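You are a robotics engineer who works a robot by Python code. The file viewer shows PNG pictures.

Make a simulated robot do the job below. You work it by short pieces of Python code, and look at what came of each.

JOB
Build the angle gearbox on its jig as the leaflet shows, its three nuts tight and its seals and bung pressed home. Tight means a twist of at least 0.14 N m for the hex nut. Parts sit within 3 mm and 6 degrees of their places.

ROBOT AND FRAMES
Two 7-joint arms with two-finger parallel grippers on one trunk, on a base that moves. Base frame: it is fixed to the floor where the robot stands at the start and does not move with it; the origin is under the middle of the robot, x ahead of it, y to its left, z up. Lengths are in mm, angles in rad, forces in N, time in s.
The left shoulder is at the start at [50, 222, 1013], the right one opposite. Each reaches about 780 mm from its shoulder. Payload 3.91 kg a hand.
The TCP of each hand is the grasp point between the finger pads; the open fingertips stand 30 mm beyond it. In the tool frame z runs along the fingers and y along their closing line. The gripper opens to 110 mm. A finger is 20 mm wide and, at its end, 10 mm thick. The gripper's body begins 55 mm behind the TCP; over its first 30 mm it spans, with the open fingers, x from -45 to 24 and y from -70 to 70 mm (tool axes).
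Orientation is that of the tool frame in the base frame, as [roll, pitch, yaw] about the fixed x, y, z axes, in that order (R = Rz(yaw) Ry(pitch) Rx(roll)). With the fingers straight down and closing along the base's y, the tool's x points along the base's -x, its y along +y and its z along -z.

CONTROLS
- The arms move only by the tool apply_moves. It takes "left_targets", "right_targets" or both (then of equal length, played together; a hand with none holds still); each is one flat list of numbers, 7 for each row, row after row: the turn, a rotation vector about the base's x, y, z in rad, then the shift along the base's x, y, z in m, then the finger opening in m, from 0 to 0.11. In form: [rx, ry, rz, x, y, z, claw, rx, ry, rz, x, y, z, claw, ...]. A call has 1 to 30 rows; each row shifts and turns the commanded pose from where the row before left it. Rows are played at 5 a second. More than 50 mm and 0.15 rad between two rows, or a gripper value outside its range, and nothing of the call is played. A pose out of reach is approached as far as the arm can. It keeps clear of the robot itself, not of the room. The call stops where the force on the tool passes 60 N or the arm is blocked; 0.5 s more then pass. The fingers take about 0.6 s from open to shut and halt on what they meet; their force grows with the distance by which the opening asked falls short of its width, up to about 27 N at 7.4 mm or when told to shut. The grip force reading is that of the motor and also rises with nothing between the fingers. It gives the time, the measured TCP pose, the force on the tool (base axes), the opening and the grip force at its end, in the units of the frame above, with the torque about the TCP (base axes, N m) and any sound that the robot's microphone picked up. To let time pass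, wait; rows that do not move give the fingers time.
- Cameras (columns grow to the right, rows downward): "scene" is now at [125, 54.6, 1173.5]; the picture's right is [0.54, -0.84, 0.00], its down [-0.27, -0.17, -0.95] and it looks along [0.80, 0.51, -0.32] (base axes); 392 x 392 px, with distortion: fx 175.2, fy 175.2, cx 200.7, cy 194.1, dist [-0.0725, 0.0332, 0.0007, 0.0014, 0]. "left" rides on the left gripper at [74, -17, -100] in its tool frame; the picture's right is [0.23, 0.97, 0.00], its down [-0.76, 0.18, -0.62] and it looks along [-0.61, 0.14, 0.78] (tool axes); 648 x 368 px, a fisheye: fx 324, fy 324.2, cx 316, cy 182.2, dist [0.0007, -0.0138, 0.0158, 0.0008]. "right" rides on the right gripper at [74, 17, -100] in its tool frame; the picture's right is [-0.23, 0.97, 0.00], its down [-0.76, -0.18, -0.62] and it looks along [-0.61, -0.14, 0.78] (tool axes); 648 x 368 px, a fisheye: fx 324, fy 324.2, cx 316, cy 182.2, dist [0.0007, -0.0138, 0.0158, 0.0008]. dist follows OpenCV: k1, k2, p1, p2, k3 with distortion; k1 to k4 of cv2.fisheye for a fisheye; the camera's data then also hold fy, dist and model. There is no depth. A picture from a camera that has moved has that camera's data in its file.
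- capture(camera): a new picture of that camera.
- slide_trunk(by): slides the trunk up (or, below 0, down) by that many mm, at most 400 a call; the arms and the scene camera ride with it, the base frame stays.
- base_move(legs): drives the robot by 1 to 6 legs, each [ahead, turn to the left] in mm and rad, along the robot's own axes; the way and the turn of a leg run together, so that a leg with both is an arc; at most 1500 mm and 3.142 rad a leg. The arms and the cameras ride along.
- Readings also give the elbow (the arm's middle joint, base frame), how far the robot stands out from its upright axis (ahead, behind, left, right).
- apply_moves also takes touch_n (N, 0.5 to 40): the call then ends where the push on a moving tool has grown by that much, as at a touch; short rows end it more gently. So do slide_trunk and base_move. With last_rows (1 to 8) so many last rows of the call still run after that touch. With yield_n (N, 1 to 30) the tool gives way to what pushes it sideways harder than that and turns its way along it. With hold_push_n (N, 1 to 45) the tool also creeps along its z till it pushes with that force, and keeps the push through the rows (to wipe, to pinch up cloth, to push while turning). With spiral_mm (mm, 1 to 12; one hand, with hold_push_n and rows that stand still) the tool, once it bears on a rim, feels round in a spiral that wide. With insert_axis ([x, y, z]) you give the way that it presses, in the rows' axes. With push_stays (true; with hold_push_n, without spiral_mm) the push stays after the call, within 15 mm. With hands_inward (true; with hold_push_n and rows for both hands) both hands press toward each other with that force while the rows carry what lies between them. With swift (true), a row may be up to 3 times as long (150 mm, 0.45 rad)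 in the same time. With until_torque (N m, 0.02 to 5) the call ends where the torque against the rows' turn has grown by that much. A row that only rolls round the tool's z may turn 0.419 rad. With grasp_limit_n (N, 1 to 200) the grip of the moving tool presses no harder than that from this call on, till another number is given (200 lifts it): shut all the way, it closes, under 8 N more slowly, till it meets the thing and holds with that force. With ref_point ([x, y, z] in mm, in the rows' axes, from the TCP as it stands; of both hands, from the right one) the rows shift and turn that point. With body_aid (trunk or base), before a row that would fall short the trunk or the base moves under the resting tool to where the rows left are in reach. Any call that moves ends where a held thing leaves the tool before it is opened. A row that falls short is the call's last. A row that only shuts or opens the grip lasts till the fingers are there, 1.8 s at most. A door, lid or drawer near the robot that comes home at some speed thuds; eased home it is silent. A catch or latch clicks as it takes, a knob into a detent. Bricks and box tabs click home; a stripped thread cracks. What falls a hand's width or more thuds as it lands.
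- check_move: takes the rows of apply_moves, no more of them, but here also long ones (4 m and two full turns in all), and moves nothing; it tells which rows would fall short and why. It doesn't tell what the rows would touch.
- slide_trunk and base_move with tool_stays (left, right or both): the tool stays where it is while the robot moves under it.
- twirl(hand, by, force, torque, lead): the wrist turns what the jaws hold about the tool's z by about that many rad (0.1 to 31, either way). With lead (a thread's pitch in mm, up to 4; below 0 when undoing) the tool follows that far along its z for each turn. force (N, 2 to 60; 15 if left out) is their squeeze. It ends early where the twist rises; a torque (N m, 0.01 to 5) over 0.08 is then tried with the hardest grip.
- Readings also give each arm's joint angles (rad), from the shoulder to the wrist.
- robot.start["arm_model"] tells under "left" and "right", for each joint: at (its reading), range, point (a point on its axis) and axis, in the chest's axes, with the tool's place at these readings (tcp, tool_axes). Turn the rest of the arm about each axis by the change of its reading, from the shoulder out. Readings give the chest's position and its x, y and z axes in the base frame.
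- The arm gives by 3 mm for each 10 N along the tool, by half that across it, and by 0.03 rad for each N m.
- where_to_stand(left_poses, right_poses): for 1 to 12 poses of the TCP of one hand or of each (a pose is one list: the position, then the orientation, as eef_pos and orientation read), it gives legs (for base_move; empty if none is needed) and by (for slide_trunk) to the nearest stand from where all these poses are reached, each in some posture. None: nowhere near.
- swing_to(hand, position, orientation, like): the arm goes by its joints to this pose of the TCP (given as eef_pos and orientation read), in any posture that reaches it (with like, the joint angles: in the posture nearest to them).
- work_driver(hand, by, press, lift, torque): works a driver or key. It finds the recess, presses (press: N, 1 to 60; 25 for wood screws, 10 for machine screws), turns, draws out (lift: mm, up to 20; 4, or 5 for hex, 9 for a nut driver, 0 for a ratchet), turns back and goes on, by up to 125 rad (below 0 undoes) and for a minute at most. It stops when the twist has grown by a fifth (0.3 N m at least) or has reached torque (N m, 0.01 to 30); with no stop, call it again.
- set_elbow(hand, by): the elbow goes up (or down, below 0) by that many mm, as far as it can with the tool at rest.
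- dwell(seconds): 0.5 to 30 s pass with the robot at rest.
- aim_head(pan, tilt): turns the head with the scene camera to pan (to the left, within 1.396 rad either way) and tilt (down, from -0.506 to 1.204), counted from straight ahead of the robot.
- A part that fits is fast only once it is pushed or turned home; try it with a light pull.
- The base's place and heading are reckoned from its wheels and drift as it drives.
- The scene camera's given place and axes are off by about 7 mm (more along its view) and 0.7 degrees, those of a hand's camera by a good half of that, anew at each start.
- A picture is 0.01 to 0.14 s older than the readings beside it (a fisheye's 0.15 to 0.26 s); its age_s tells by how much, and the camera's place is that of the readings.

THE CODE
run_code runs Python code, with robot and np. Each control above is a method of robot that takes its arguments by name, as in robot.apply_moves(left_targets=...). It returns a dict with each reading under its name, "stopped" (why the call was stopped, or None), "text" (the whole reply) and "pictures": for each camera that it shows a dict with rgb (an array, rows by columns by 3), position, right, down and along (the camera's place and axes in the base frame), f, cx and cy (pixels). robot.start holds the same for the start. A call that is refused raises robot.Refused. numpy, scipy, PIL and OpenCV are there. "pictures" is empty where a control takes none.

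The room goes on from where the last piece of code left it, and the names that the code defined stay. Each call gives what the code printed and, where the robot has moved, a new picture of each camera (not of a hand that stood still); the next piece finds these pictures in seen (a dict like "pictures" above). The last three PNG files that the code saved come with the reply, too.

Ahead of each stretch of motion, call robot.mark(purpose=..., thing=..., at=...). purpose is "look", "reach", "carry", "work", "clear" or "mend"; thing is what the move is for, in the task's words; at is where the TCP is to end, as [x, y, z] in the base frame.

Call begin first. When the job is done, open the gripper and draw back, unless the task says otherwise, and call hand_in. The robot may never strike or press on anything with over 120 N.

Request:
begin()

```text
The code runs in /workdir/runs/start0.
clock: 0.0
left_eef_pos: [230.1, 331.5, 1194.1]
left_orientation: [3.141, 0.0, 3.141]
left_wrist_force: [-1.1, 0.6, -0.9]
left_wrist_torque: [-0.01, -0.04, 0.02]
left_finger_gap: 109.8
left_grip_force: 0.1
left_joint angles: [0.349, 2.496, 0.283, 1.649, 2.625, -2.011, 0.302]
left_elbow: [-13.6, 397.3, 1247.9]
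right_eef_pos: [401.5, 44.0, 1140.6]
right_orientation: [-3.141, 0.0, 3.141]
right_wrist_force: [-0.5, -0.1, 0.4]
right_wrist_torque: [0.01, 0.02, -0.03]
right_finger_gap: 109.8
right_grip_force: 0.0
right_joint angles: [2.246, -0.068, -1.449, 0.911, 2.103, -2.011, 1.143]
right_elbow: [280.3, -183.7, 1199.7]
trunk travel left (down, up): [-255.0, 228.0]
robot x, y, heading: [2.3, -0.2, 0.002]
stands out: [446.0, 293.0, 466.0, 293.0]
chest position: [-0.7, 1.5, 1012.9]
chest axes: [[1.0, 0.0, 0.0], [0.0, 1.0, 0.0], [0.0, 0.0, 1.0]]
head pan, tilt: [0.571, 0.325]
at 0 s; pictures: scene, right, left
```

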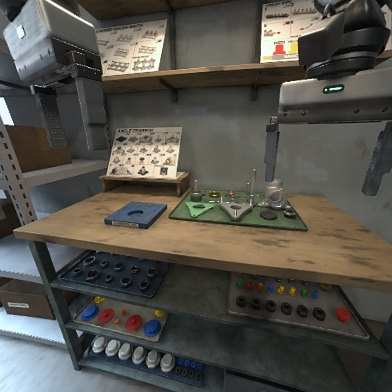

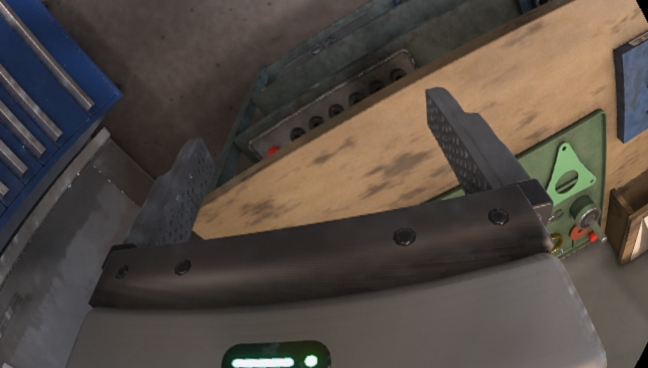

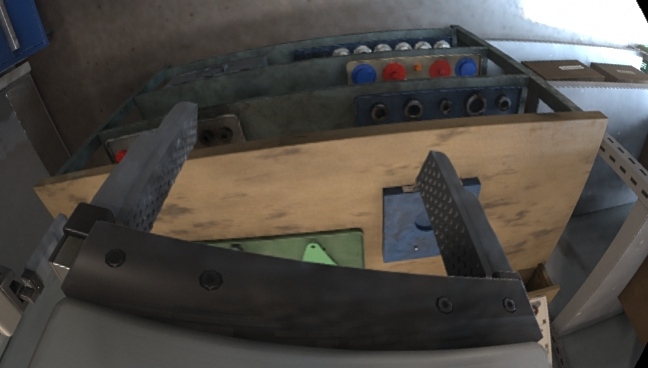

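```python
import os, json
from PIL import Image
print(os.getcwd(), os.listdir('.'))
s=robot.start
for k,v in s.items():
    if k not in('pictures','text'): print(k, v)
for c,p in s['pictures'].items():
    print(c,{k:(v if k!='rgb' else v.shape) for k,v in p.items()})
im=Image.fromarray(s['pictures']['scene']['rgb'])
im.crop((90,110,320,250)).resize((1380,840),Image.LANCZOS).save('a.png')
```

```text
/workdir/runs/start0 ['now.json', '.link', '.new', '.mark', '.shown', 'printed.txt', 'pics']
stopped None
clock 0.0
left_eef_pos [230.1, 331.5, 1194.1]
left_orientation [3.141, 0.0, 3.141]
left_wrist_force [-1.1, 0.6, -0.9]
left_wrist_torque [-0.01, -0.04, 0.02]
left_finger_gap 109.8
left_grip_force 0.1
left_joint angles [0.349, 2.496, 0.283, 1.649, 2.625, -2.011, 0.302]
left_elbow [-13.6, 397.3, 1247.9]
right_eef_pos [401.5, 44.0, 1140.6]
right_orientation [-3.141, 0.0, 3.141]
right_wrist_force [-0.5, -0.1, 0.4]
right_wrist_torque [0.01, 0.02, -0.03]
right_finger_gap 109.8
right_grip_force 0.0
right_joint angles [2.246, -0.068, -1.449, 0.911, 2.103, -2.011, 1.143]
right_elbow [280.3, -183.7, 1199.7]
trunk travel left (down, up) [-255.0, 228.0]
robot x, y, heading [2.3, -0.2, 0.002]
stands out [446.0, 293.0, 466.0, 293.0]
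chest position [-0.7, 1.5, 1012.9]
chest axes [[1.0, 0.0, 0.0], [0.0, 1.0, 0.0], [0.0, 0.0, 1.0]]
head pan, tilt [0.571, 0.325]
arm_model {'left': {'at': [0.34889, 2.49565, 0.28187, 1.64916, 2.62428, -2.0101, 0.30177], 'range': [[-1.15192, 2.96706], [-0.40143, 2.56563], [-2.56563, 2.56563], [0.03491, 2.51327], [-2.86234, 2.86234], [-2.00713, 2.00713], [-3.00197, 3.00197]], 'point': [[50.0, 157.8, 0.0], [50.0, 222.2, 0.0], [25.6, 276.0, 67.0], [-14.3, 396.9, 233.1], [61.2, 383.8, 288.0], [230.4, 331.2, 371.3], [230.4, 331.2, 316.3]], 'axis': [[0.0, -1.0, 0.0], [0.9398, 0.0, 0.3418], [0.273, -0.6019, -0.7505], [0.459, 0.7671, -0.4482], [-0.8642, 0.2686, -0.4255], [-0.2971, -0.9548, 0.0008], [0.0, 0.0008, 1.0]], 'slides': [False, False, False, False, False, False, False], 'tcp': [230.4, 331.1, 181.3], 'tool_axes': [[-1.0, -0.0001, 0.0], [-0.0001, 1.0, -0.0008], [0.0, -0.0008, -1.0]]}, 'right': {'at': [2.24659, -0.0672, -1.44793, 0.91054, 2.10399, -2.00992, 1.14284], 'range': [[-1.15192, 2.96706], [-0.40143, 2.56563], [-2.56563, 2.56563], [0.03491, 2.51327], [-2.86234, 2.86234], [-2.00713, 2.00713], [-3.00197, 3.00197]], 'point': [[50.0, -157.8, 0.0], [50.0, -222.2, 0.0], [119.5, -216.2, 55.7], [279.1, -182.4, 186.8], [327.6, -117.6, 235.2], [401.2, 43.6, 318.5], [401.2, 43.6, 263.5]], 'axis': [[0.0, -1.0, 0.0], [0.6256, 0.0, -0.7802], [0.7784, 0.0672, 0.6242], [-0.6144, -0.1222, 0.7794], [0.3758, 0.8233, 0.4253], [0.9097, -0.4152, 0.0], [0.0, 0.0001, -1.0]], 'slides': [False, False, False, False, False, False, False], 'tcp': [401.2, 43.6, 128.5], 'tool_axes': [[-1.0, 0.0001, 0.0], [0.0001, 1.0, 0.0001], [0.0, 0.0001, -1.0]]}}
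scene {'position': array([ 125. ,   54.6, 1173.5]), 'right': array([ 0.5402, -0.8416,  0.    ]), 'down': array([-0.2686, -0.1724, -0.9477]), 'along': array([ 0.7976,  0.5119, -0.3191]), 'f': 175.2, 'cx': 200.7, 'cy': 194.1, 'fy': 175.2, 'dist': array([-0.0725,  0.0332,  0.0007,  0.0014,  0.    ]), 'model': 'radial', 'age_s': 0.119, 'rgb': (392, 392, 3)}
right {'position': array([ 327.4,   60.8, 1242.5]), 'right': array([2.274e-01, 9.738e-01, 1.000e-04]), 'down': array([ 0.7622, -0.1781,  0.6225]), 'along': array([ 0.6062, -0.1415, -0.7827]), 'f': 324.0, 'cx': 316.0, 'cy': 182.2, 'fy': 324.2, 'dist': array([ 0.0007, -0.0138,  0.0158,  0.0008]), 'model': 'fisheye', 'age_s': 0.196, 'rgb': (368, 648, 3)}
left {'position': array([ 158.4,  312.7, 1294.1]), 'right': array([-0.2262,  0.9741, -0.0011]), 'down': array([0.7622, 0.1777, 0.6225]), 'along': array([ 0.6066,  0.1399, -0.7826]), 'f': 324.0, 'cx': 316.0, 'cy': 182.2, 'fy': 324.2, 'dist': array([ 0.0007, -0.0138,  0.0158,  0.0008]), 'model': 'fisheye', 'age_s': 0.229, 'rgb': (368, 648, 3)}
at 0 s; pictures: a.png
```

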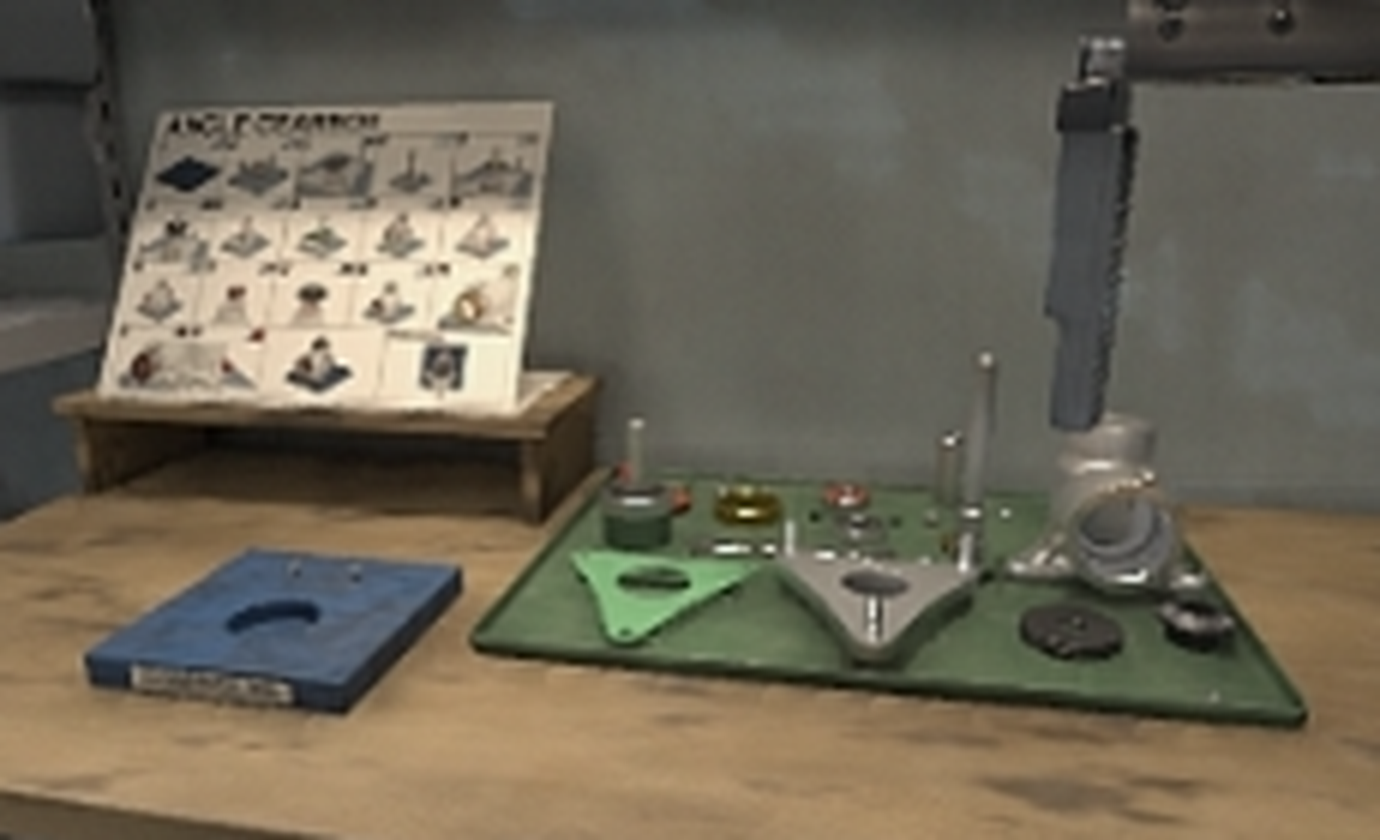

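```python
lib = r'''
import numpy as np, cv2
from PIL import Image, ImageDraw
from scipy.spatial.transform import Rotation as Rot
np.set_printoptions(precision=3, suppress=True, linewidth=160)
def Kmat(p): return np.array([[p['f'],0,p['cx']],[0,p.get('fy',p['f']),p['cy']],[0,0,1.]])
def Rcam(p): return np.array([p['right'],p['down'],p['along']],float).T
def rays(p,uv):
    uv=np.array(uv,float).reshape(-1,1,2)
    if p['model']=='fisheye':
        xy=(uv.reshape(-1,2)-[p['cx'],p['cy']])/[p['f'],p['fy']]
        td=np.linalg.norm(xy,axis=1); t=td.copy(); k=p['dist']
        for _ in range(20):
            f=t*(1+k[0]*t**2+k[1]*t**4+k[2]*t**6+k[3]*t**8)-td
            t=t-f/(1+3*k[0]*t**2+5*k[1]*t**4+7*k[2]*t**6+9*k[3]*t**8)
        s=np.sin(t)/np.maximum(td,1e-9)
        d=np.c_[xy*s[:,None],np.cos(t)]
    else:
        n=cv2.undistortPointsIter(uv,Kmat(p),np.array(p['dist']),None,None,(3,100,1e-9)).reshape(-1,2)
        d=np.c_[n,np.ones(len(n))]
    d=d@Rcam(p).T
    return d/np.linalg.norm(d,axis=1)[:,None]
def proj(p,X):
    X=np.array(X,float).reshape(-1,3); c=(X-p['position'])@Rcam(p); k=p['dist']
    if p['model']=='fisheye':
        r=np.hypot(c[:,0],c[:,1]); t=np.arctan2(r,c[:,2])
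        td=t*(1+k[0]*t**2+k[1]*t**4+k[2]*t**6+k[3]*t**8)
        xy=c[:,:2]*(td/np.maximum(r,1e-9))[:,None]
    else:
        x=c[:,0]/c[:,2]; y=c[:,1]/c[:,2]; r2=x*x+y*y; g=1+k[0]*r2+k[1]*r2**2+k[4]*r2**3
        xy=np.c_[x*g+2*k[2]*x*y+k[3]*(r2+2*x*x), y*g+k[2]*(r2+2*y*y)+2*k[3]*x*y]
    return xy*[p['f'],p['fy']]+[p['cx'],p['cy']]
def onz(p,uv,z):
    d=rays(p,uv); o=np.array(p['position'],float)
    return np.squeeze(o+d*((z-o[2])/d[:,2])[:,None])
def tri(*obs):
    A=np.zeros((3,3)); b=np.zeros(3); L=[]
    for p,uv in obs:
        d=rays(p,uv)[0]; M=np.eye(3)-np.outer(d,d); A+=M; b+=M@p['position']; L.append((M,p['position']))
    X=np.linalg.solve(A,b)
    return X,[round(float(np.linalg.norm(M@(X-o))),2) for M,o in L]
def crop(p,box,sc,fn,grid=0,gain=1.0):
    a=p['rgb'] if isinstance(p,dict) else p
    if gain!=1.0: a=(255*(a/255.)**(1/gain)).astype(np.uint8)
    im=Image.fromarray(a).crop(box); im=im.resize((int(im.width*sc),int(im.height*sc)),Image.BICUBIC)
    if grid:
        d=ImageDraw.Draw(im)
        for x in range((box[0]//grid+1)*grid,box[2],grid):
            X=(x-box[0]+.5)*sc; d.line([X,0,X,8],fill='yellow'); d.text((X+2,8),str(x),fill='yellow')
        for y in range((box[1]//grid+1)*grid,box[3],grid):
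            Y=(y-box[1]+.5)*sc; d.line([0,Y,8,Y],fill='yellow'); d.text((10,Y-5),str(y),fill='yellow')
    if fn: im.save(fn)
    return im
def warp(p,o,ex,ey,w,h,ppm):
    u,v=np.meshgrid((np.arange(int(w*ppm))+.5)/ppm,(np.arange(int(h*ppm))+.5)/ppm)
    X=np.array(o,float)+u[...,None]*np.array(ex,float)+v[...,None]*np.array(ey,float)
    m=proj(p,X.reshape(-1,3)).reshape(u.shape+(2,)).astype(np.float32)
    return cv2.remap(p['rgb'],m[...,0],m[...,1],cv2.INTER_CUBIC)
'''
open('lib.py','w').write(lib); exec(lib)
P0=s['pictures']
crop(P0['left'],(300,90,648,320),4,'a.png',20)
crop(P0['right'],(480,0,648,300),4,'b.png',20)
crop(P0['scene'],(0,110,392,300),4,'c.png',20)
```

```text
at 0 s; pictures: a.png, b.png, c.png
```

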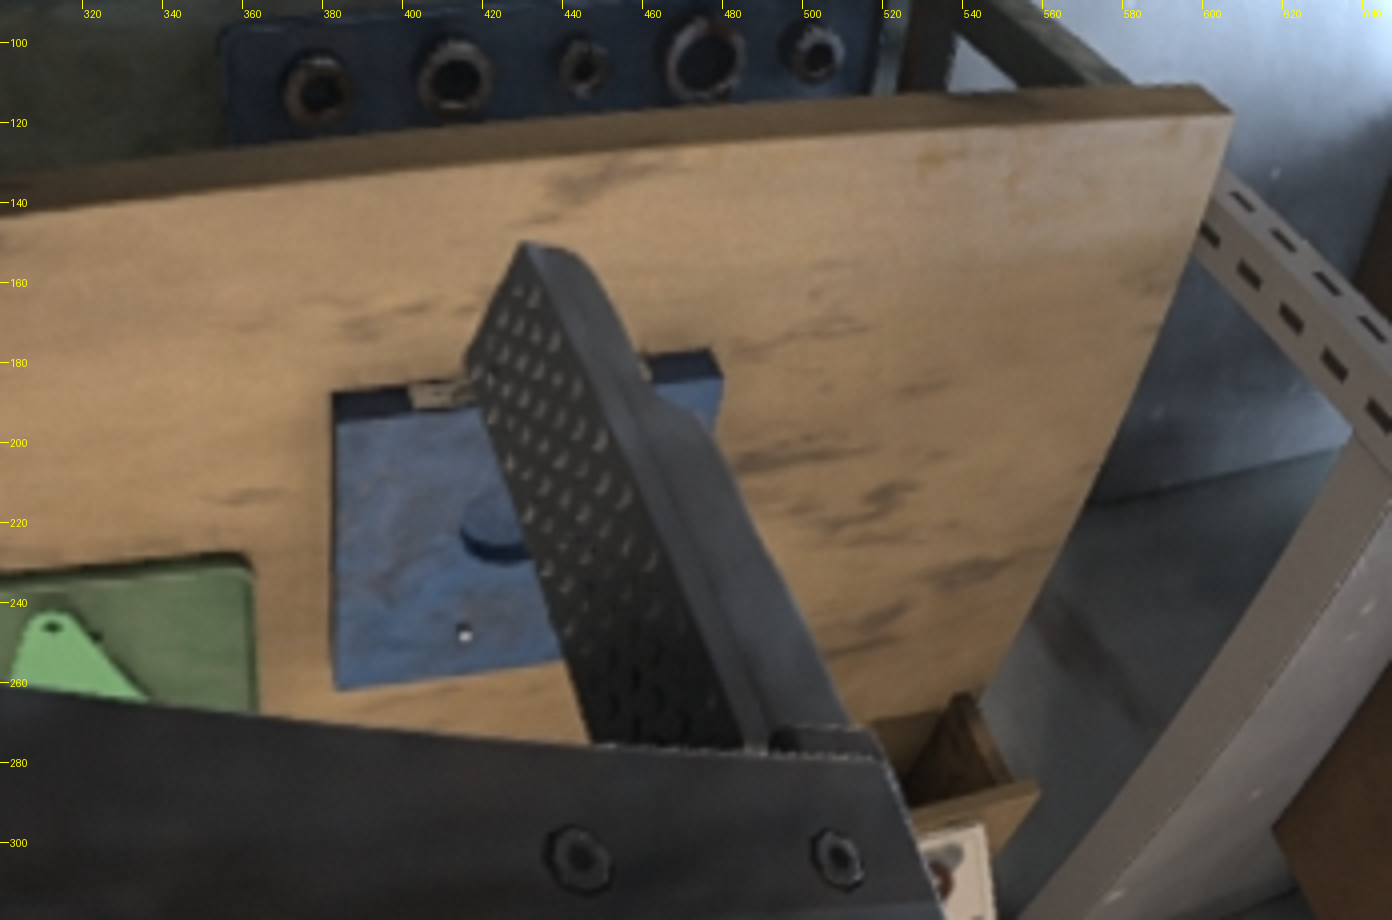

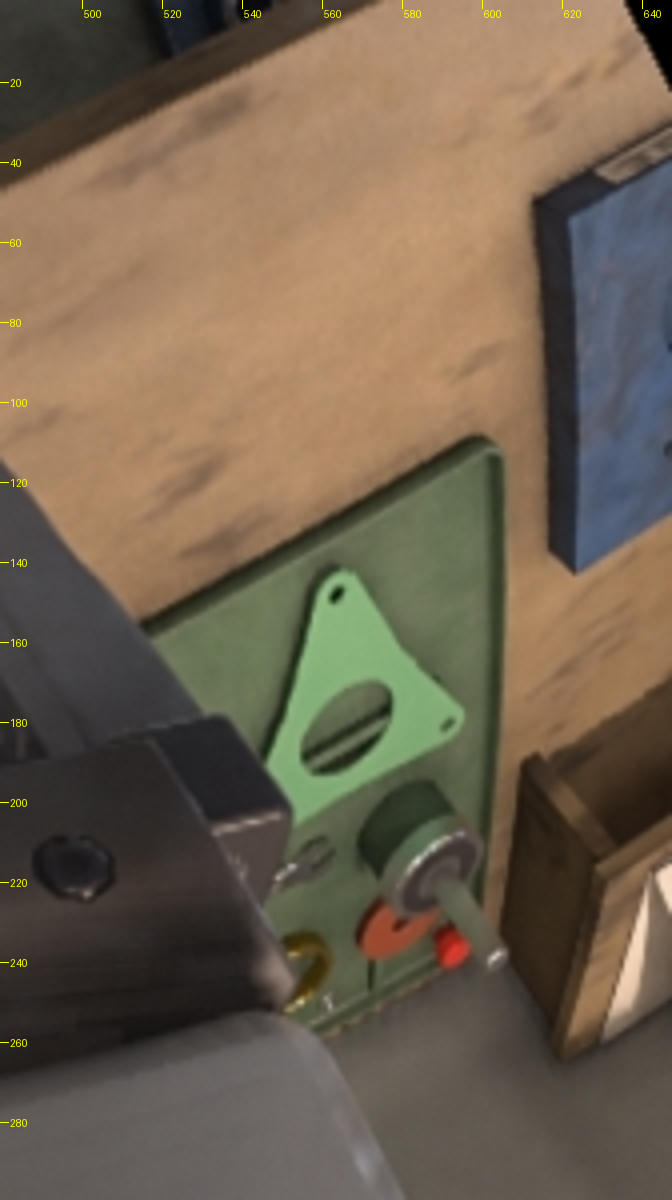

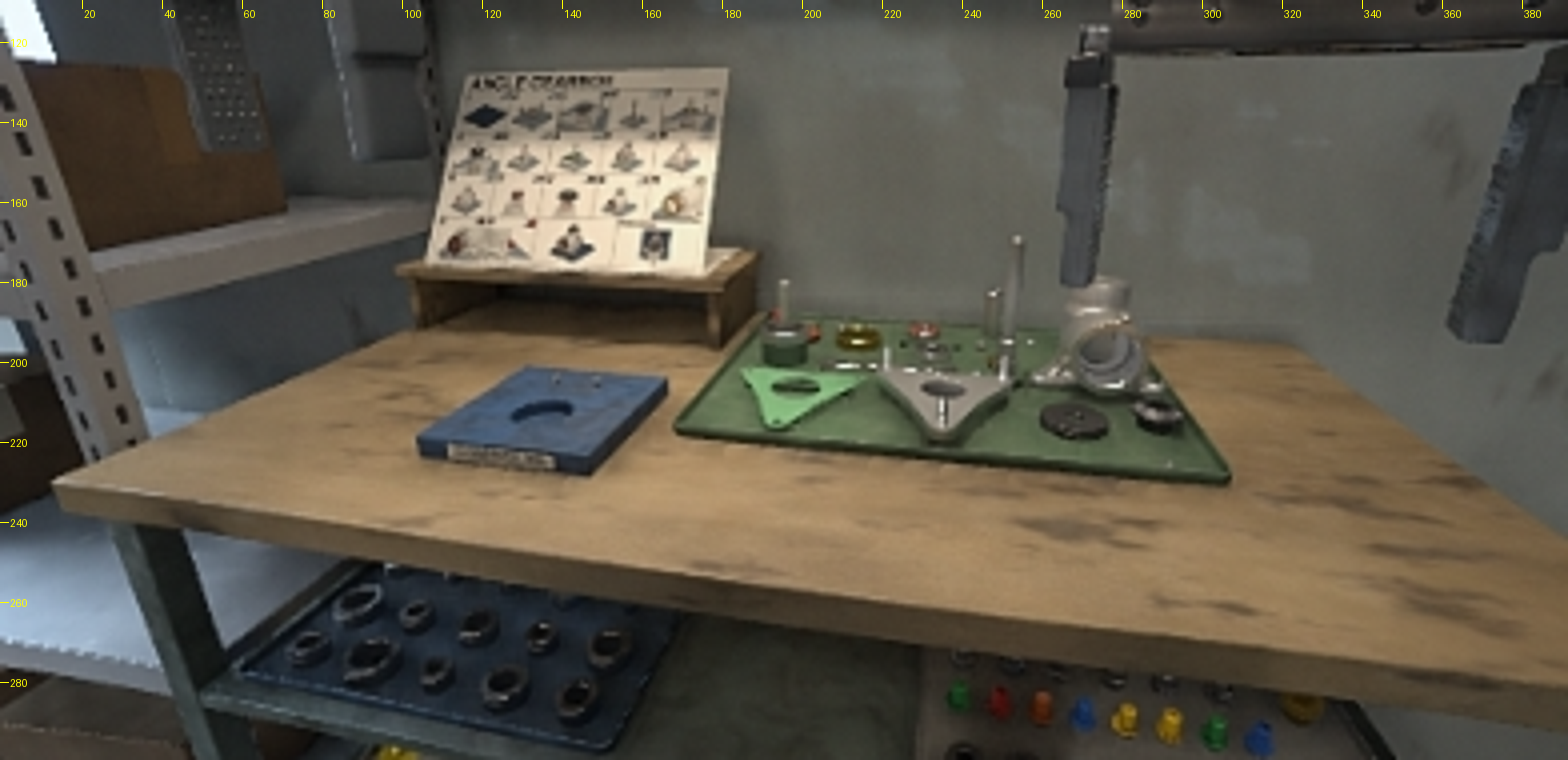

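```python
S,L,R=P0['scene'],P0['left'],P0['right']
print('jig FR top',tri((S,(147.5,224)),(L,(383,195)),(R,(621.5,53.5))))
print('jig BR top',tri((S,(166,203.7)),(L,(383.5,261.5)),(R,(623,142.5))))
print('jig FR bot',tri((S,(147,227.7)),(L,(382.3,187.5)),(R,(613,49.5))))
print('jig FL top',tri((S,(103.5,219)),(L,(479.5,183.5))))
print('table FL',tri((S,(12.5,230)),(L,(607.3,117.5))))
print('gasket hole',tri((S,(194,215)),(L,(312.3,246)),(R,(563.3,148))))
print('tray FL',tri((S,(167.7,216)),(L,(361,231)),(R,(604,112))))
print('pin top',tri((S,(195.3,179.7)),(R,(603.3,239))))
print('leaflet BL',tri((S,(105.7,174.5)),(L,(545,295.7))))
print('riser FR',tri((S,(180.5,179.5)),(R,(630,216))))
print('riser FL',tri((S,(98.5,176)),(L,(558.5,288))))
for z in (900,910,920):
    print(z,onz(S,[(12.5,230),(200,253),(391,279),(323,195),(105,192),(306.5,228)],z), onz(L,[(607.3,117.5),(300,143),(34,187)],z))
```

```text
jig FR top (array([473.869, 499.384, 884.541]), [2.41, 3.47, 4.21])
jig BR top (array([645.772, 568.942, 885.33 ]), [2.78, 2.54, 5.0])
jig FR bot (array([472.814, 500.432, 867.418]), [3.02, 2.69, 5.31])
jig FL top (array([414.275, 671.56 , 881.6  ]), [0.39, 0.39])
table FL (array([205.588, 924.594, 854.552]), [1.78, 1.78])
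gasket hole (array([640.619, 415.945, 873.225]), [1.5, 3.01, 4.25])
tray FL (array([579.532, 498.487, 872.456]), [1.81, 1.83, 2.62])
pin top (array([798.764, 514.286, 968.939]), [3.91, 3.91])
leaflet BL (array([ 634.8  , 1017.321,  970.488]), [0.04, 0.04])
riser FR (array([746.402, 561.515, 973.648]), [5.03, 5.03])
riser FL (array([ 616.626, 1065.384,  959.75 ]), [0.17, 0.17])
900 [[ 195.593  800.211  900.   ]
 [ 426.011  249.913  900.   ]
 [ 562.92  -123.29   900.   ]
 [1124.565  -22.927  900.   ]
 [ 569.414  930.391  900.   ]
 [ 707.15    32.11   900.   ]] [[ 199.138  861.638  900.   ]
 [ 399.544  344.803  900.   ]
 [ 614.909 -206.45   900.   ]]
910 [[ 193.012  772.949  910.   ]
 [ 415.005  242.772  910.   ]
 [ 546.908 -116.786  910.   ]
 [1088.018  -20.092  910.   ]
 [ 553.165  898.369  910.   ]
 [ 685.865   32.932  910.   ]] [[ 198.104  847.709  910.   ]
 [ 393.425  343.989  910.   ]
 [ 603.325 -193.277  910.   ]]
920 [[ 190.431  745.687  920.   ]
 [ 403.999  235.631  920.   ]
 [ 530.896 -110.282  920.   ]
 [1051.471  -17.257  920.   ]
 [ 536.916  866.348  920.   ]
 [ 664.58    33.754  920.   ]] [[ 197.071  833.78   920.   ]
 [ 387.307  343.174  920.   ]
 [ 591.741 -180.104  920.   ]]
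at 0 s; pictures: none, as the robot has not moved
```

```python
TH=0.372
def T(X):
    X=np.array(X,float); c,s_=np.cos(TH),np.sin(TH)
    return np.stack([X[...,0]*c+X[...,1]*s_,-X[...,0]*s_+X[...,1]*c,X[...,2]],-1)
def B(X):
    X=np.array(X,float); c,s_=np.cos(TH),np.sin(TH)
    return np.stack([X[...,0]*c-X[...,1]*s_,X[...,0]*s_+X[...,1]*c,X[...,2]],-1)
z=866
print('table S',T(onz(S,[(12.5,230),(200,253),(391,279),(323,195),(105,192)],z)))
print('table L',T(onz(L,[(607.3,117.5),(300,143),(34,187)],z)))
print('tray S',T(onz(S,[(167.7,216),(306.5,228),(191,187.5),(283,191)],z+8)))
print('tray R',T(onz(R,[(604,112),(603,237)],z+8)))
print('shelf corner',T(tri((S,(50,281)),(L,(528,77)))[0]))
print('shelf2 corner',T(tri((S,(66,324)),(L,(494,48)))[0]))
print('shelf3 corner',T(tri((S,(77,363)),(L,(453,27)))[0]))
for uv in [(105.7,174.5),(176,178),(116.5,128),(181.5,127)]:
    d=rays(S,uv)[0]; o=S['position']; dT=T(d); oT=T(o)
    print(uv,[oT+dT*(u-oT[0])/dT[0] for u in (900,960,1020)])
crop(P0['scene'],(0,0,392,392),3,'a.png',20,1.3)
crop(P0['left'],(0,0,648,368),2,'b.png',20,1.3)
```

```text
table S [[ 514.942  757.545  866.   ]
 [ 531.397   86.992  866.   ]
 [ 522.282 -359.857  866.   ]
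 [1151.573 -484.259  866.   ]
 [ 959.687  741.129  866.   ]]
table L [[ 519.193  773.163  866.   ]
 [ 517.933  171.012  866.   ]
 [ 518.221 -471.876  866.   ]]
tray S [[ 719.234  254.704  874.   ]
 [ 721.233 -249.228  874.   ]
 [1119.18   262.959  874.   ]
 [1156.622 -270.682  874.   ]]
tray R [[ 716.341  249.367  874.   ]
 [1121.336  266.477  874.   ]]
shelf corner [544.549 729.205 609.768]
shelf2 corner [573.239 794.88  286.068]
shelf3 corner [528.329 709.72  119.42 ]
(105.7, 174.5) [array([900.   , 664.2  , 985.564]), array([960.   , 715.956, 970.799]), array([1020.   ,  767.712,  956.034])]
(176, 178) [array([900.   , 277.552, 983.184]), array([960.   , 298.931, 968.231]), array([1020.   ,  320.31 ,  953.279])]
(116.5, 128) [array([ 900.   ,  562.711, 1211.977]), array([ 960.   ,  606.494, 1215.   ]), array([1020.   ,  650.276, 1218.023])]
(181.5, 127) [array([ 900.   ,  243.298, 1209.359]), array([ 960.   ,  261.986, 1212.176]), array([1020.   ,  280.673, 1214.994])]
at 0 s; pictures: a.png, b.png
```

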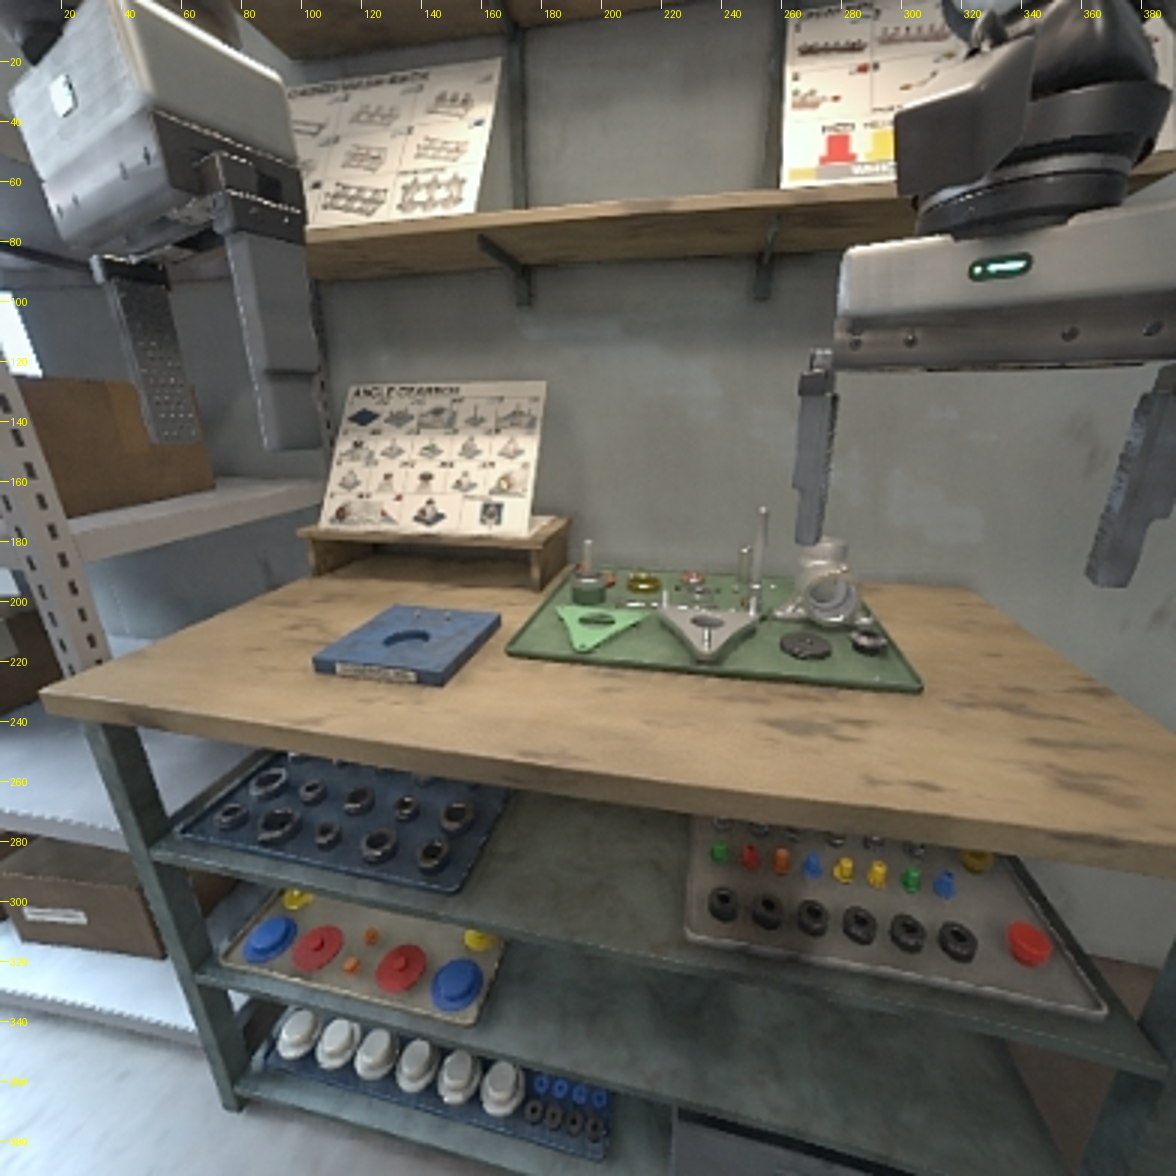

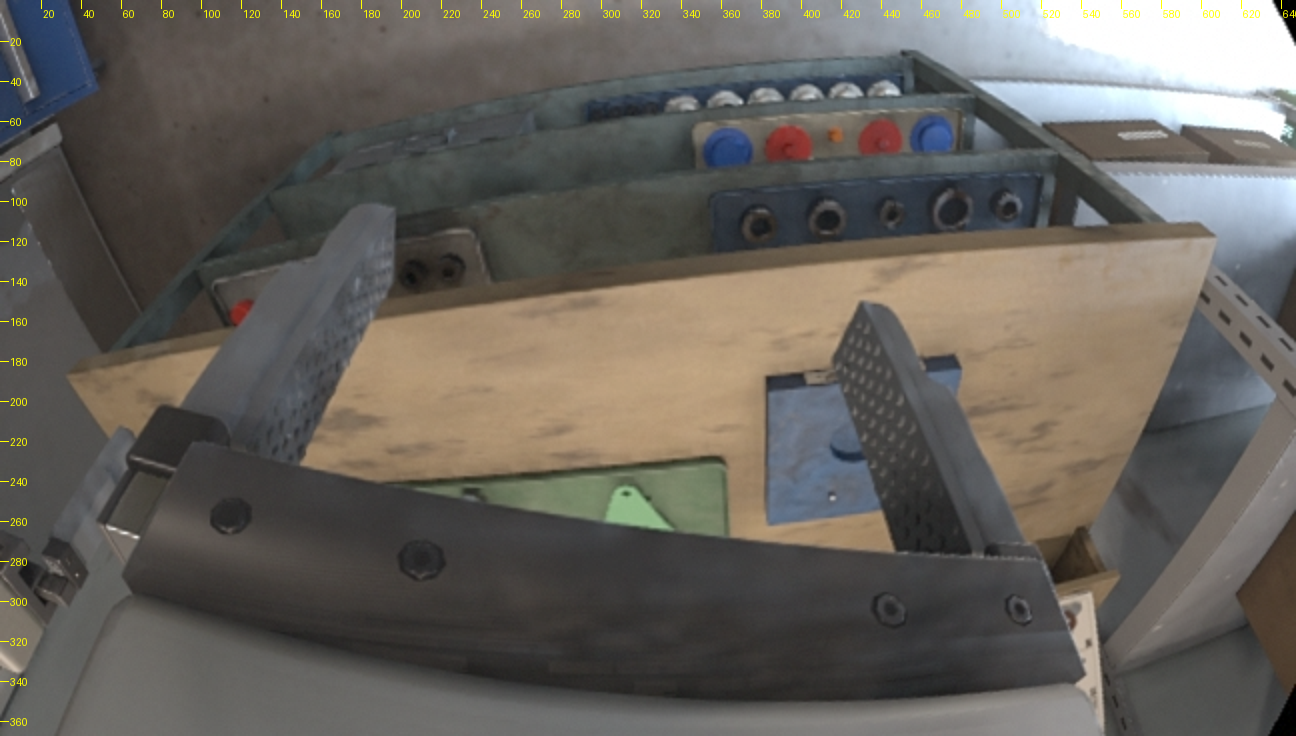

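```python
parts={'gasket':(199,206),'base':(235,208),'gearcup':(195.5,199),'seal':(214,195),'redseal':(230.5,193),'ring':(233,198),'shaft':(251.5,203),'pin':(248,194),'housing':(276,204),'black':(268,216),'bearing':(289,216),'spanner':(213,201),'bung':(193,190)}
for k,uv in parts.items(): print(k,T(onz(S,uv,870)))
def down(yaw): # yaw=0: closing along y, camera toward the robot
    return [np.pi,0,np.pi+yaw]
def pose(t,yaw=0): return list(B(t))+down(TH+yaw)
for name,ps in {'jig':[pose([717,385,920])],'jig+front':[pose([717,385,920]),pose([820,0,900])],'back':[pose([1050,200,900])],'jig+back':[pose([717,385,920]),pose([1050,200,900])],'jig+hous':[pose([717,385,920]),pose([930,-190,950])]}.items():
    for h in ('left','right'):
        r=robot.where_to_stand(**{h+'_poses':ps}); print(name,h,r['text'])
```

```text
gasket [853.279 157.558 870.   ]
base [861.832  -2.565 870.   ]
gearcup [939.375 193.638 870.   ]
seal [1019.245  110.563  870.   ]
redseal [1071.353   25.193  870.   ]
ring [991.436   9.47  870.   ]
shaft [938.048 -78.713 870.   ]
pin [1072.788  -69.592  870.   ]
housing [ 947.233 -191.871  870.   ]
black [ 804.807 -133.709  870.   ]
bearing [ 820.555 -217.555  870.   ]
spanner [928.744 103.916 870.   ]
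bung [1084.638  242.124  870.   ]
jig left legs: [[0.0, 0.464], [167.7, 0.0], [0.0, -0.464]]
by: 0.0
jig right legs: [[0.0, 1.405], [456.2, 0.0], [0.0, -0.881]]
by: 0.0
jig+front left legs: [[225.0, 0.0], [0.0, -0.262]]
by: 0.0
jig+front right legs: [[0.0, 1.326], [309.2, 0.0], [0.0, -0.279]]
by: 0.0
back left legs: None
by: None
back right legs: None
by: None
jig+back left legs: None
by: None
jig+back right legs: None
by: None
jig+hous left legs: [[225.0, 0.0], [0.0, -0.524]]
by: 100.0
jig+hous right legs: None
by: None
at 0 s; pictures: scene
```

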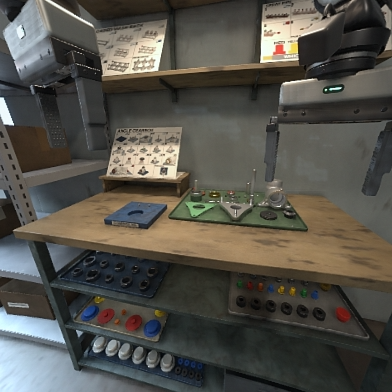

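```python
lib2 = r'''
AM=robot.start['arm_model']
def fk(h,q,full=False):
    m=AM[h]; Rm=np.eye(3); t=np.zeros(3); pts=[]; axs=[]
    for i in range(7):
        a=np.array(m['axis'][i]); a=a/np.linalg.norm(a); p=np.array(m['point'][i])
        pts.append(Rm@p+t); axs.append(Rm@a)
        Ri=cv2.Rodrigues(a*(q[i]-m['at'][i]))[0]
        t=Rm@(p-Ri@p)+t; Rm=Rm@Ri
    pos=Rm@np.array(m['tcp'])+t; Rt=Rm@np.array(m['tool_axes']).T
    return (pos,Rt,np.array(pts),np.array(axs)) if full else (pos,Rt)
def ik(h,pos,Rt,q0,it=80,marg=0.04):
    rg=np.array(AM[h]['range']); q=np.clip(np.array(q0,float),rg[:,0]+marg,rg[:,1]-marg)
    for k in range(it):
        p,Rm,pts,axs=fk(h,q,True)
        e=np.r_[(pos-p)/300,cv2.Rodrigues(Rt@Rm.T)[0].ravel()]
        if np.linalg.norm(e)<1e-3: break
        J=np.r_[np.cross(axs,p-pts).T/300,axs.T]
        for _ in range(3):
            dq=J.T@np.linalg.solve(J@J.T+2e-3*np.eye(6),e)
            bad=((q<=rg[:,0]+marg+1e-6)&(dq<0))|((q>=rg[:,1]-marg-1e-6)&(dq>0))
            if not bad.any(): break
            J[:,bad]=0
        dq*=min(1,0.4/np.abs(dq).max()); q=np.clip(q+dq,rg[:,0]+marg,rg[:,1]-marg)
    return q,np.linalg.norm(e)
def Rz(a): return Rot.from_euler('z',a).as_matrix()
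def Ry(a): return Rot.from_euler('y',a).as_matrix()
def Rx(a): return Rot.from_euler('x',a).as_matrix()
RD=np.diag([-1.,1,-1])
def Rtool(yaw,tilt=0,roll=0):
    # table axes; yaw: heading the camera looks to; tilt: fingers swing forward from straight down; roll about tool z
    return Rz(yaw)@Ry(-tilt)@RD@Rz(roll)
'''
open('lib2.py','w').write(lib2); exec(lib2)
for h in ('left','right'):
    p,Rm,pts,axs=fk(h,AM[h]['at'],True); print(pts, np.linalg.norm(pts[5]-pts[1]))
    q=np.array(AM[h]['at']); 
    for e in (0.035,0.2,0.4,0.6): 
        q[3]=e; p,Rm,pts,axs=fk(h,q,True); print(e,np.linalg.norm(pts[5]-pts[1]))
def reach(h,stand,t,Rt,n=8):
    u,v,hd,zc=stand; Rb=Rz(hd); pos=Rb.T@(np.array(t,float)-[u,v,zc]); Rr=Rb.T@Rt
    rng=np.random.default_rng(0); rg=np.array(AM[h]['range']); out=[]
    for i in range(n):
        q0=AM[h]['at'] if i==0 else rng.uniform(rg[:,0],rg[:,1])
        q,e=ik(h,pos,Rr,q0)
        if e<2e-3: out.append(q)
    return out
st=(215,180,0.9,1080)
for name,t,Rt in [('jig',[717,385,920],Rtool(0)),('jig',[717,385,1100],Rtool(0)),('hous',[947,-190,950],Rtool(-.4)),('hous',[947,-190,950],Rtool(-.4,.3)),('bung',[1085,242,900],Rtool(.2,.6)),('pin',[1072,-70,900],Rtool(-.2,.6)),('red',[1072,25,890],Rtool(0,.5))]:
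    o=reach('right',st,t,Rt); print(name,len(o),o[0] if o else None)
```

```text
[[ 50.  157.8   0. ]
 [ 50.  222.2   0. ]
 [ 25.6 276.   67. ]
 [-14.3 396.9 233.1]
 [ 61.2 383.8 288. ]
 [230.4 331.2 371.3]
 [230.4 331.2 316.3]] 426.9529833599948
0.035 586.1634675088982
0.2 586.6232014158036
0.4 581.833793860227
0.6 571.232545817292
[[  50.  -157.8    0. ]
 [  50.  -222.2    0. ]
 [ 119.5 -216.2   55.7]
 [ 279.1 -182.4  186.8]
 [ 327.6 -117.6  235.2]
 [ 401.2   43.6  318.5]
 [ 401.2   43.6  263.5]] 543.5377907744778
0.035 586.1830169738961
0.2 586.6424592905879
0.4 581.8524916980781
0.6 571.2504617279432
jig 3 [ 1.828  0.898 -1.827  1.655  1.725 -1.504  1.631]
jig 5 [ 2.106  0.775 -1.688  1.399  1.909 -1.889  1.556]
hous 0 None
hous 5 [ 2.323  1.833 -1.698  0.952  0.946 -1.649  0.312]
bung 5 [ 1.59   0.897 -1.8    0.503  1.555 -0.91   0.376]
pin 7 [ 1.991  1.467 -2.226  0.718  1.544 -0.886  0.42 ]
red 7 [ 1.787  1.326 -2.052  0.7    1.67  -0.955  0.3  ]
at 0 s; pictures: none, as the robot has not moved
```

```python
robot.mark(purpose='reach',thing='angle gearbox parts on the bench',at=[float(x) for x in B([424,510,1220])])
r=robot.base_move(legs=[[0,0.83],[270,0.44]]); print(r['text'])
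r=robot.slide_trunk(by=80); 
r=robot.aim_head(pan=-0.85,tilt=0.55); print(r['text'])
```

```text
clock: 4.3
left_eef_pos: [-123.4, 548.0, 1194.5]
left_orientation: [-3.139, 0.0, -1.853]
left_wrist_force: [-0.1, 0.3, -0.5]
left_wrist_torque: [0.01, 0.01, -0.01]
left_finger_gap: 109.8
left_grip_force: 0.0
left_joint angles: [0.347, 2.496, 0.283, 1.646, 2.625, -2.011, 0.302]
left_elbow: [-255.6, 330.4, 1245.9]
right_eef_pos: [200.0, 630.5, 1141.4]
right_orientation: [-3.14, 0.001, -1.853]
right_wrist_force: [0.1, -0.3, -1.4]
right_wrist_torque: [0.0, 0.02, 0.02]
right_finger_gap: 109.8
right_grip_force: 0.0
right_joint angles: [2.246, -0.068, -1.445, 0.911, 2.103, -2.011, 1.145]
right_elbow: [384.2, 452.4, 1202.4]
trunk travel left (down, up): [-255.0, 228.0]
robot x, y, heading: [129.4, 232.9, 1.285]
stands out: [446.0, 293.0, 466.0, 293.0]
chest position: [130.3, 232.6, 1012.2]
chest axes: [[0.2784, 0.9605, -0.0002], [-0.9605, 0.2784, -0.0001], [0.0, 0.0002, 1.0]]
head pan, tilt: [0.571, 0.325]
clock: 7.8
left_eef_pos: [-123.9, 548.1, 1274.6]
left_orientation: [3.141, -0.001, -1.853]
left_wrist_force: [-0.1, -0.4, 0.5]
left_wrist_torque: [-0.03, 0.02, 0.03]
left_finger_gap: 109.8
left_grip_force: 0.1
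left_joint angles: [0.346, 2.496, 0.284, 1.646, 2.625, -2.011, 0.302]
left_elbow: [-253.6, 328.8, 1327.0]
right_eef_pos: [199.8, 631.8, 1220.4]
right_orientation: [-3.14, 0.001, -1.853]
right_wrist_force: [0.3, -0.4, 0.9]
right_wrist_torque: [0.02, 0.0, 0.0]
right_finger_gap: 109.8
right_grip_force: 0.1
right_joint angles: [2.246, -0.068, -1.445, 0.911, 2.103, -2.011, 1.145]
right_elbow: [381.4, 451.5, 1279.6]
trunk travel left (down, up): [-335.0, 148.0]
robot x, y, heading: [130.4, 232.8, 1.288]
stands out: [446.0, 293.0, 466.0, 293.0]
chest position: [129.7, 233.6, 1091.6]
chest axes: [[0.278, 0.9606, 0.0], [-0.9606, 0.278, 0.0], [0.0, 0.0, 1.0]]
head pan, tilt: [-0.852, 0.55]
at 8 s; pictures: scene, right, left
```

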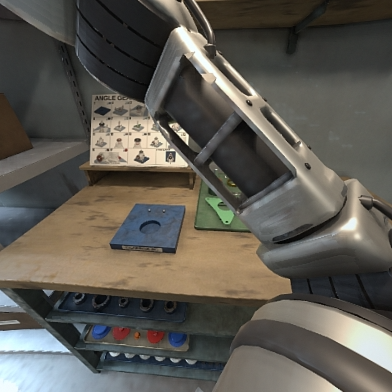

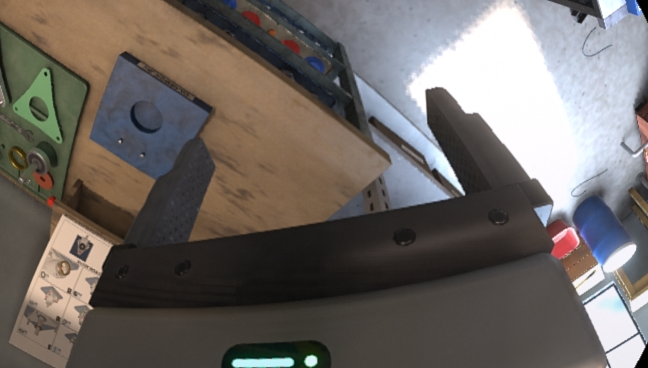

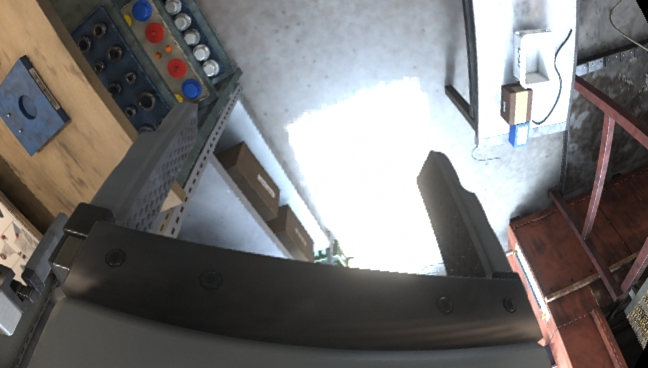

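```python
P1=dict(seen); S,L,R=P1['scene'],P1['left'],P1['right']
crop(R,(0,0,330,368),3.5,'a.png',20,1.2)
crop(S,(60,80,260,280),6,'b.png',20,1.2)
for c in P1: print(c,T(P1[c]['position']))
```

```text
scene [ 327.417  208.877 1231.1  ]
right [ 357.385  469.189 1321.9  ]
left [  53.149  484.522 1373.4  ]
at 8 s; pictures: a.png, b.png
```

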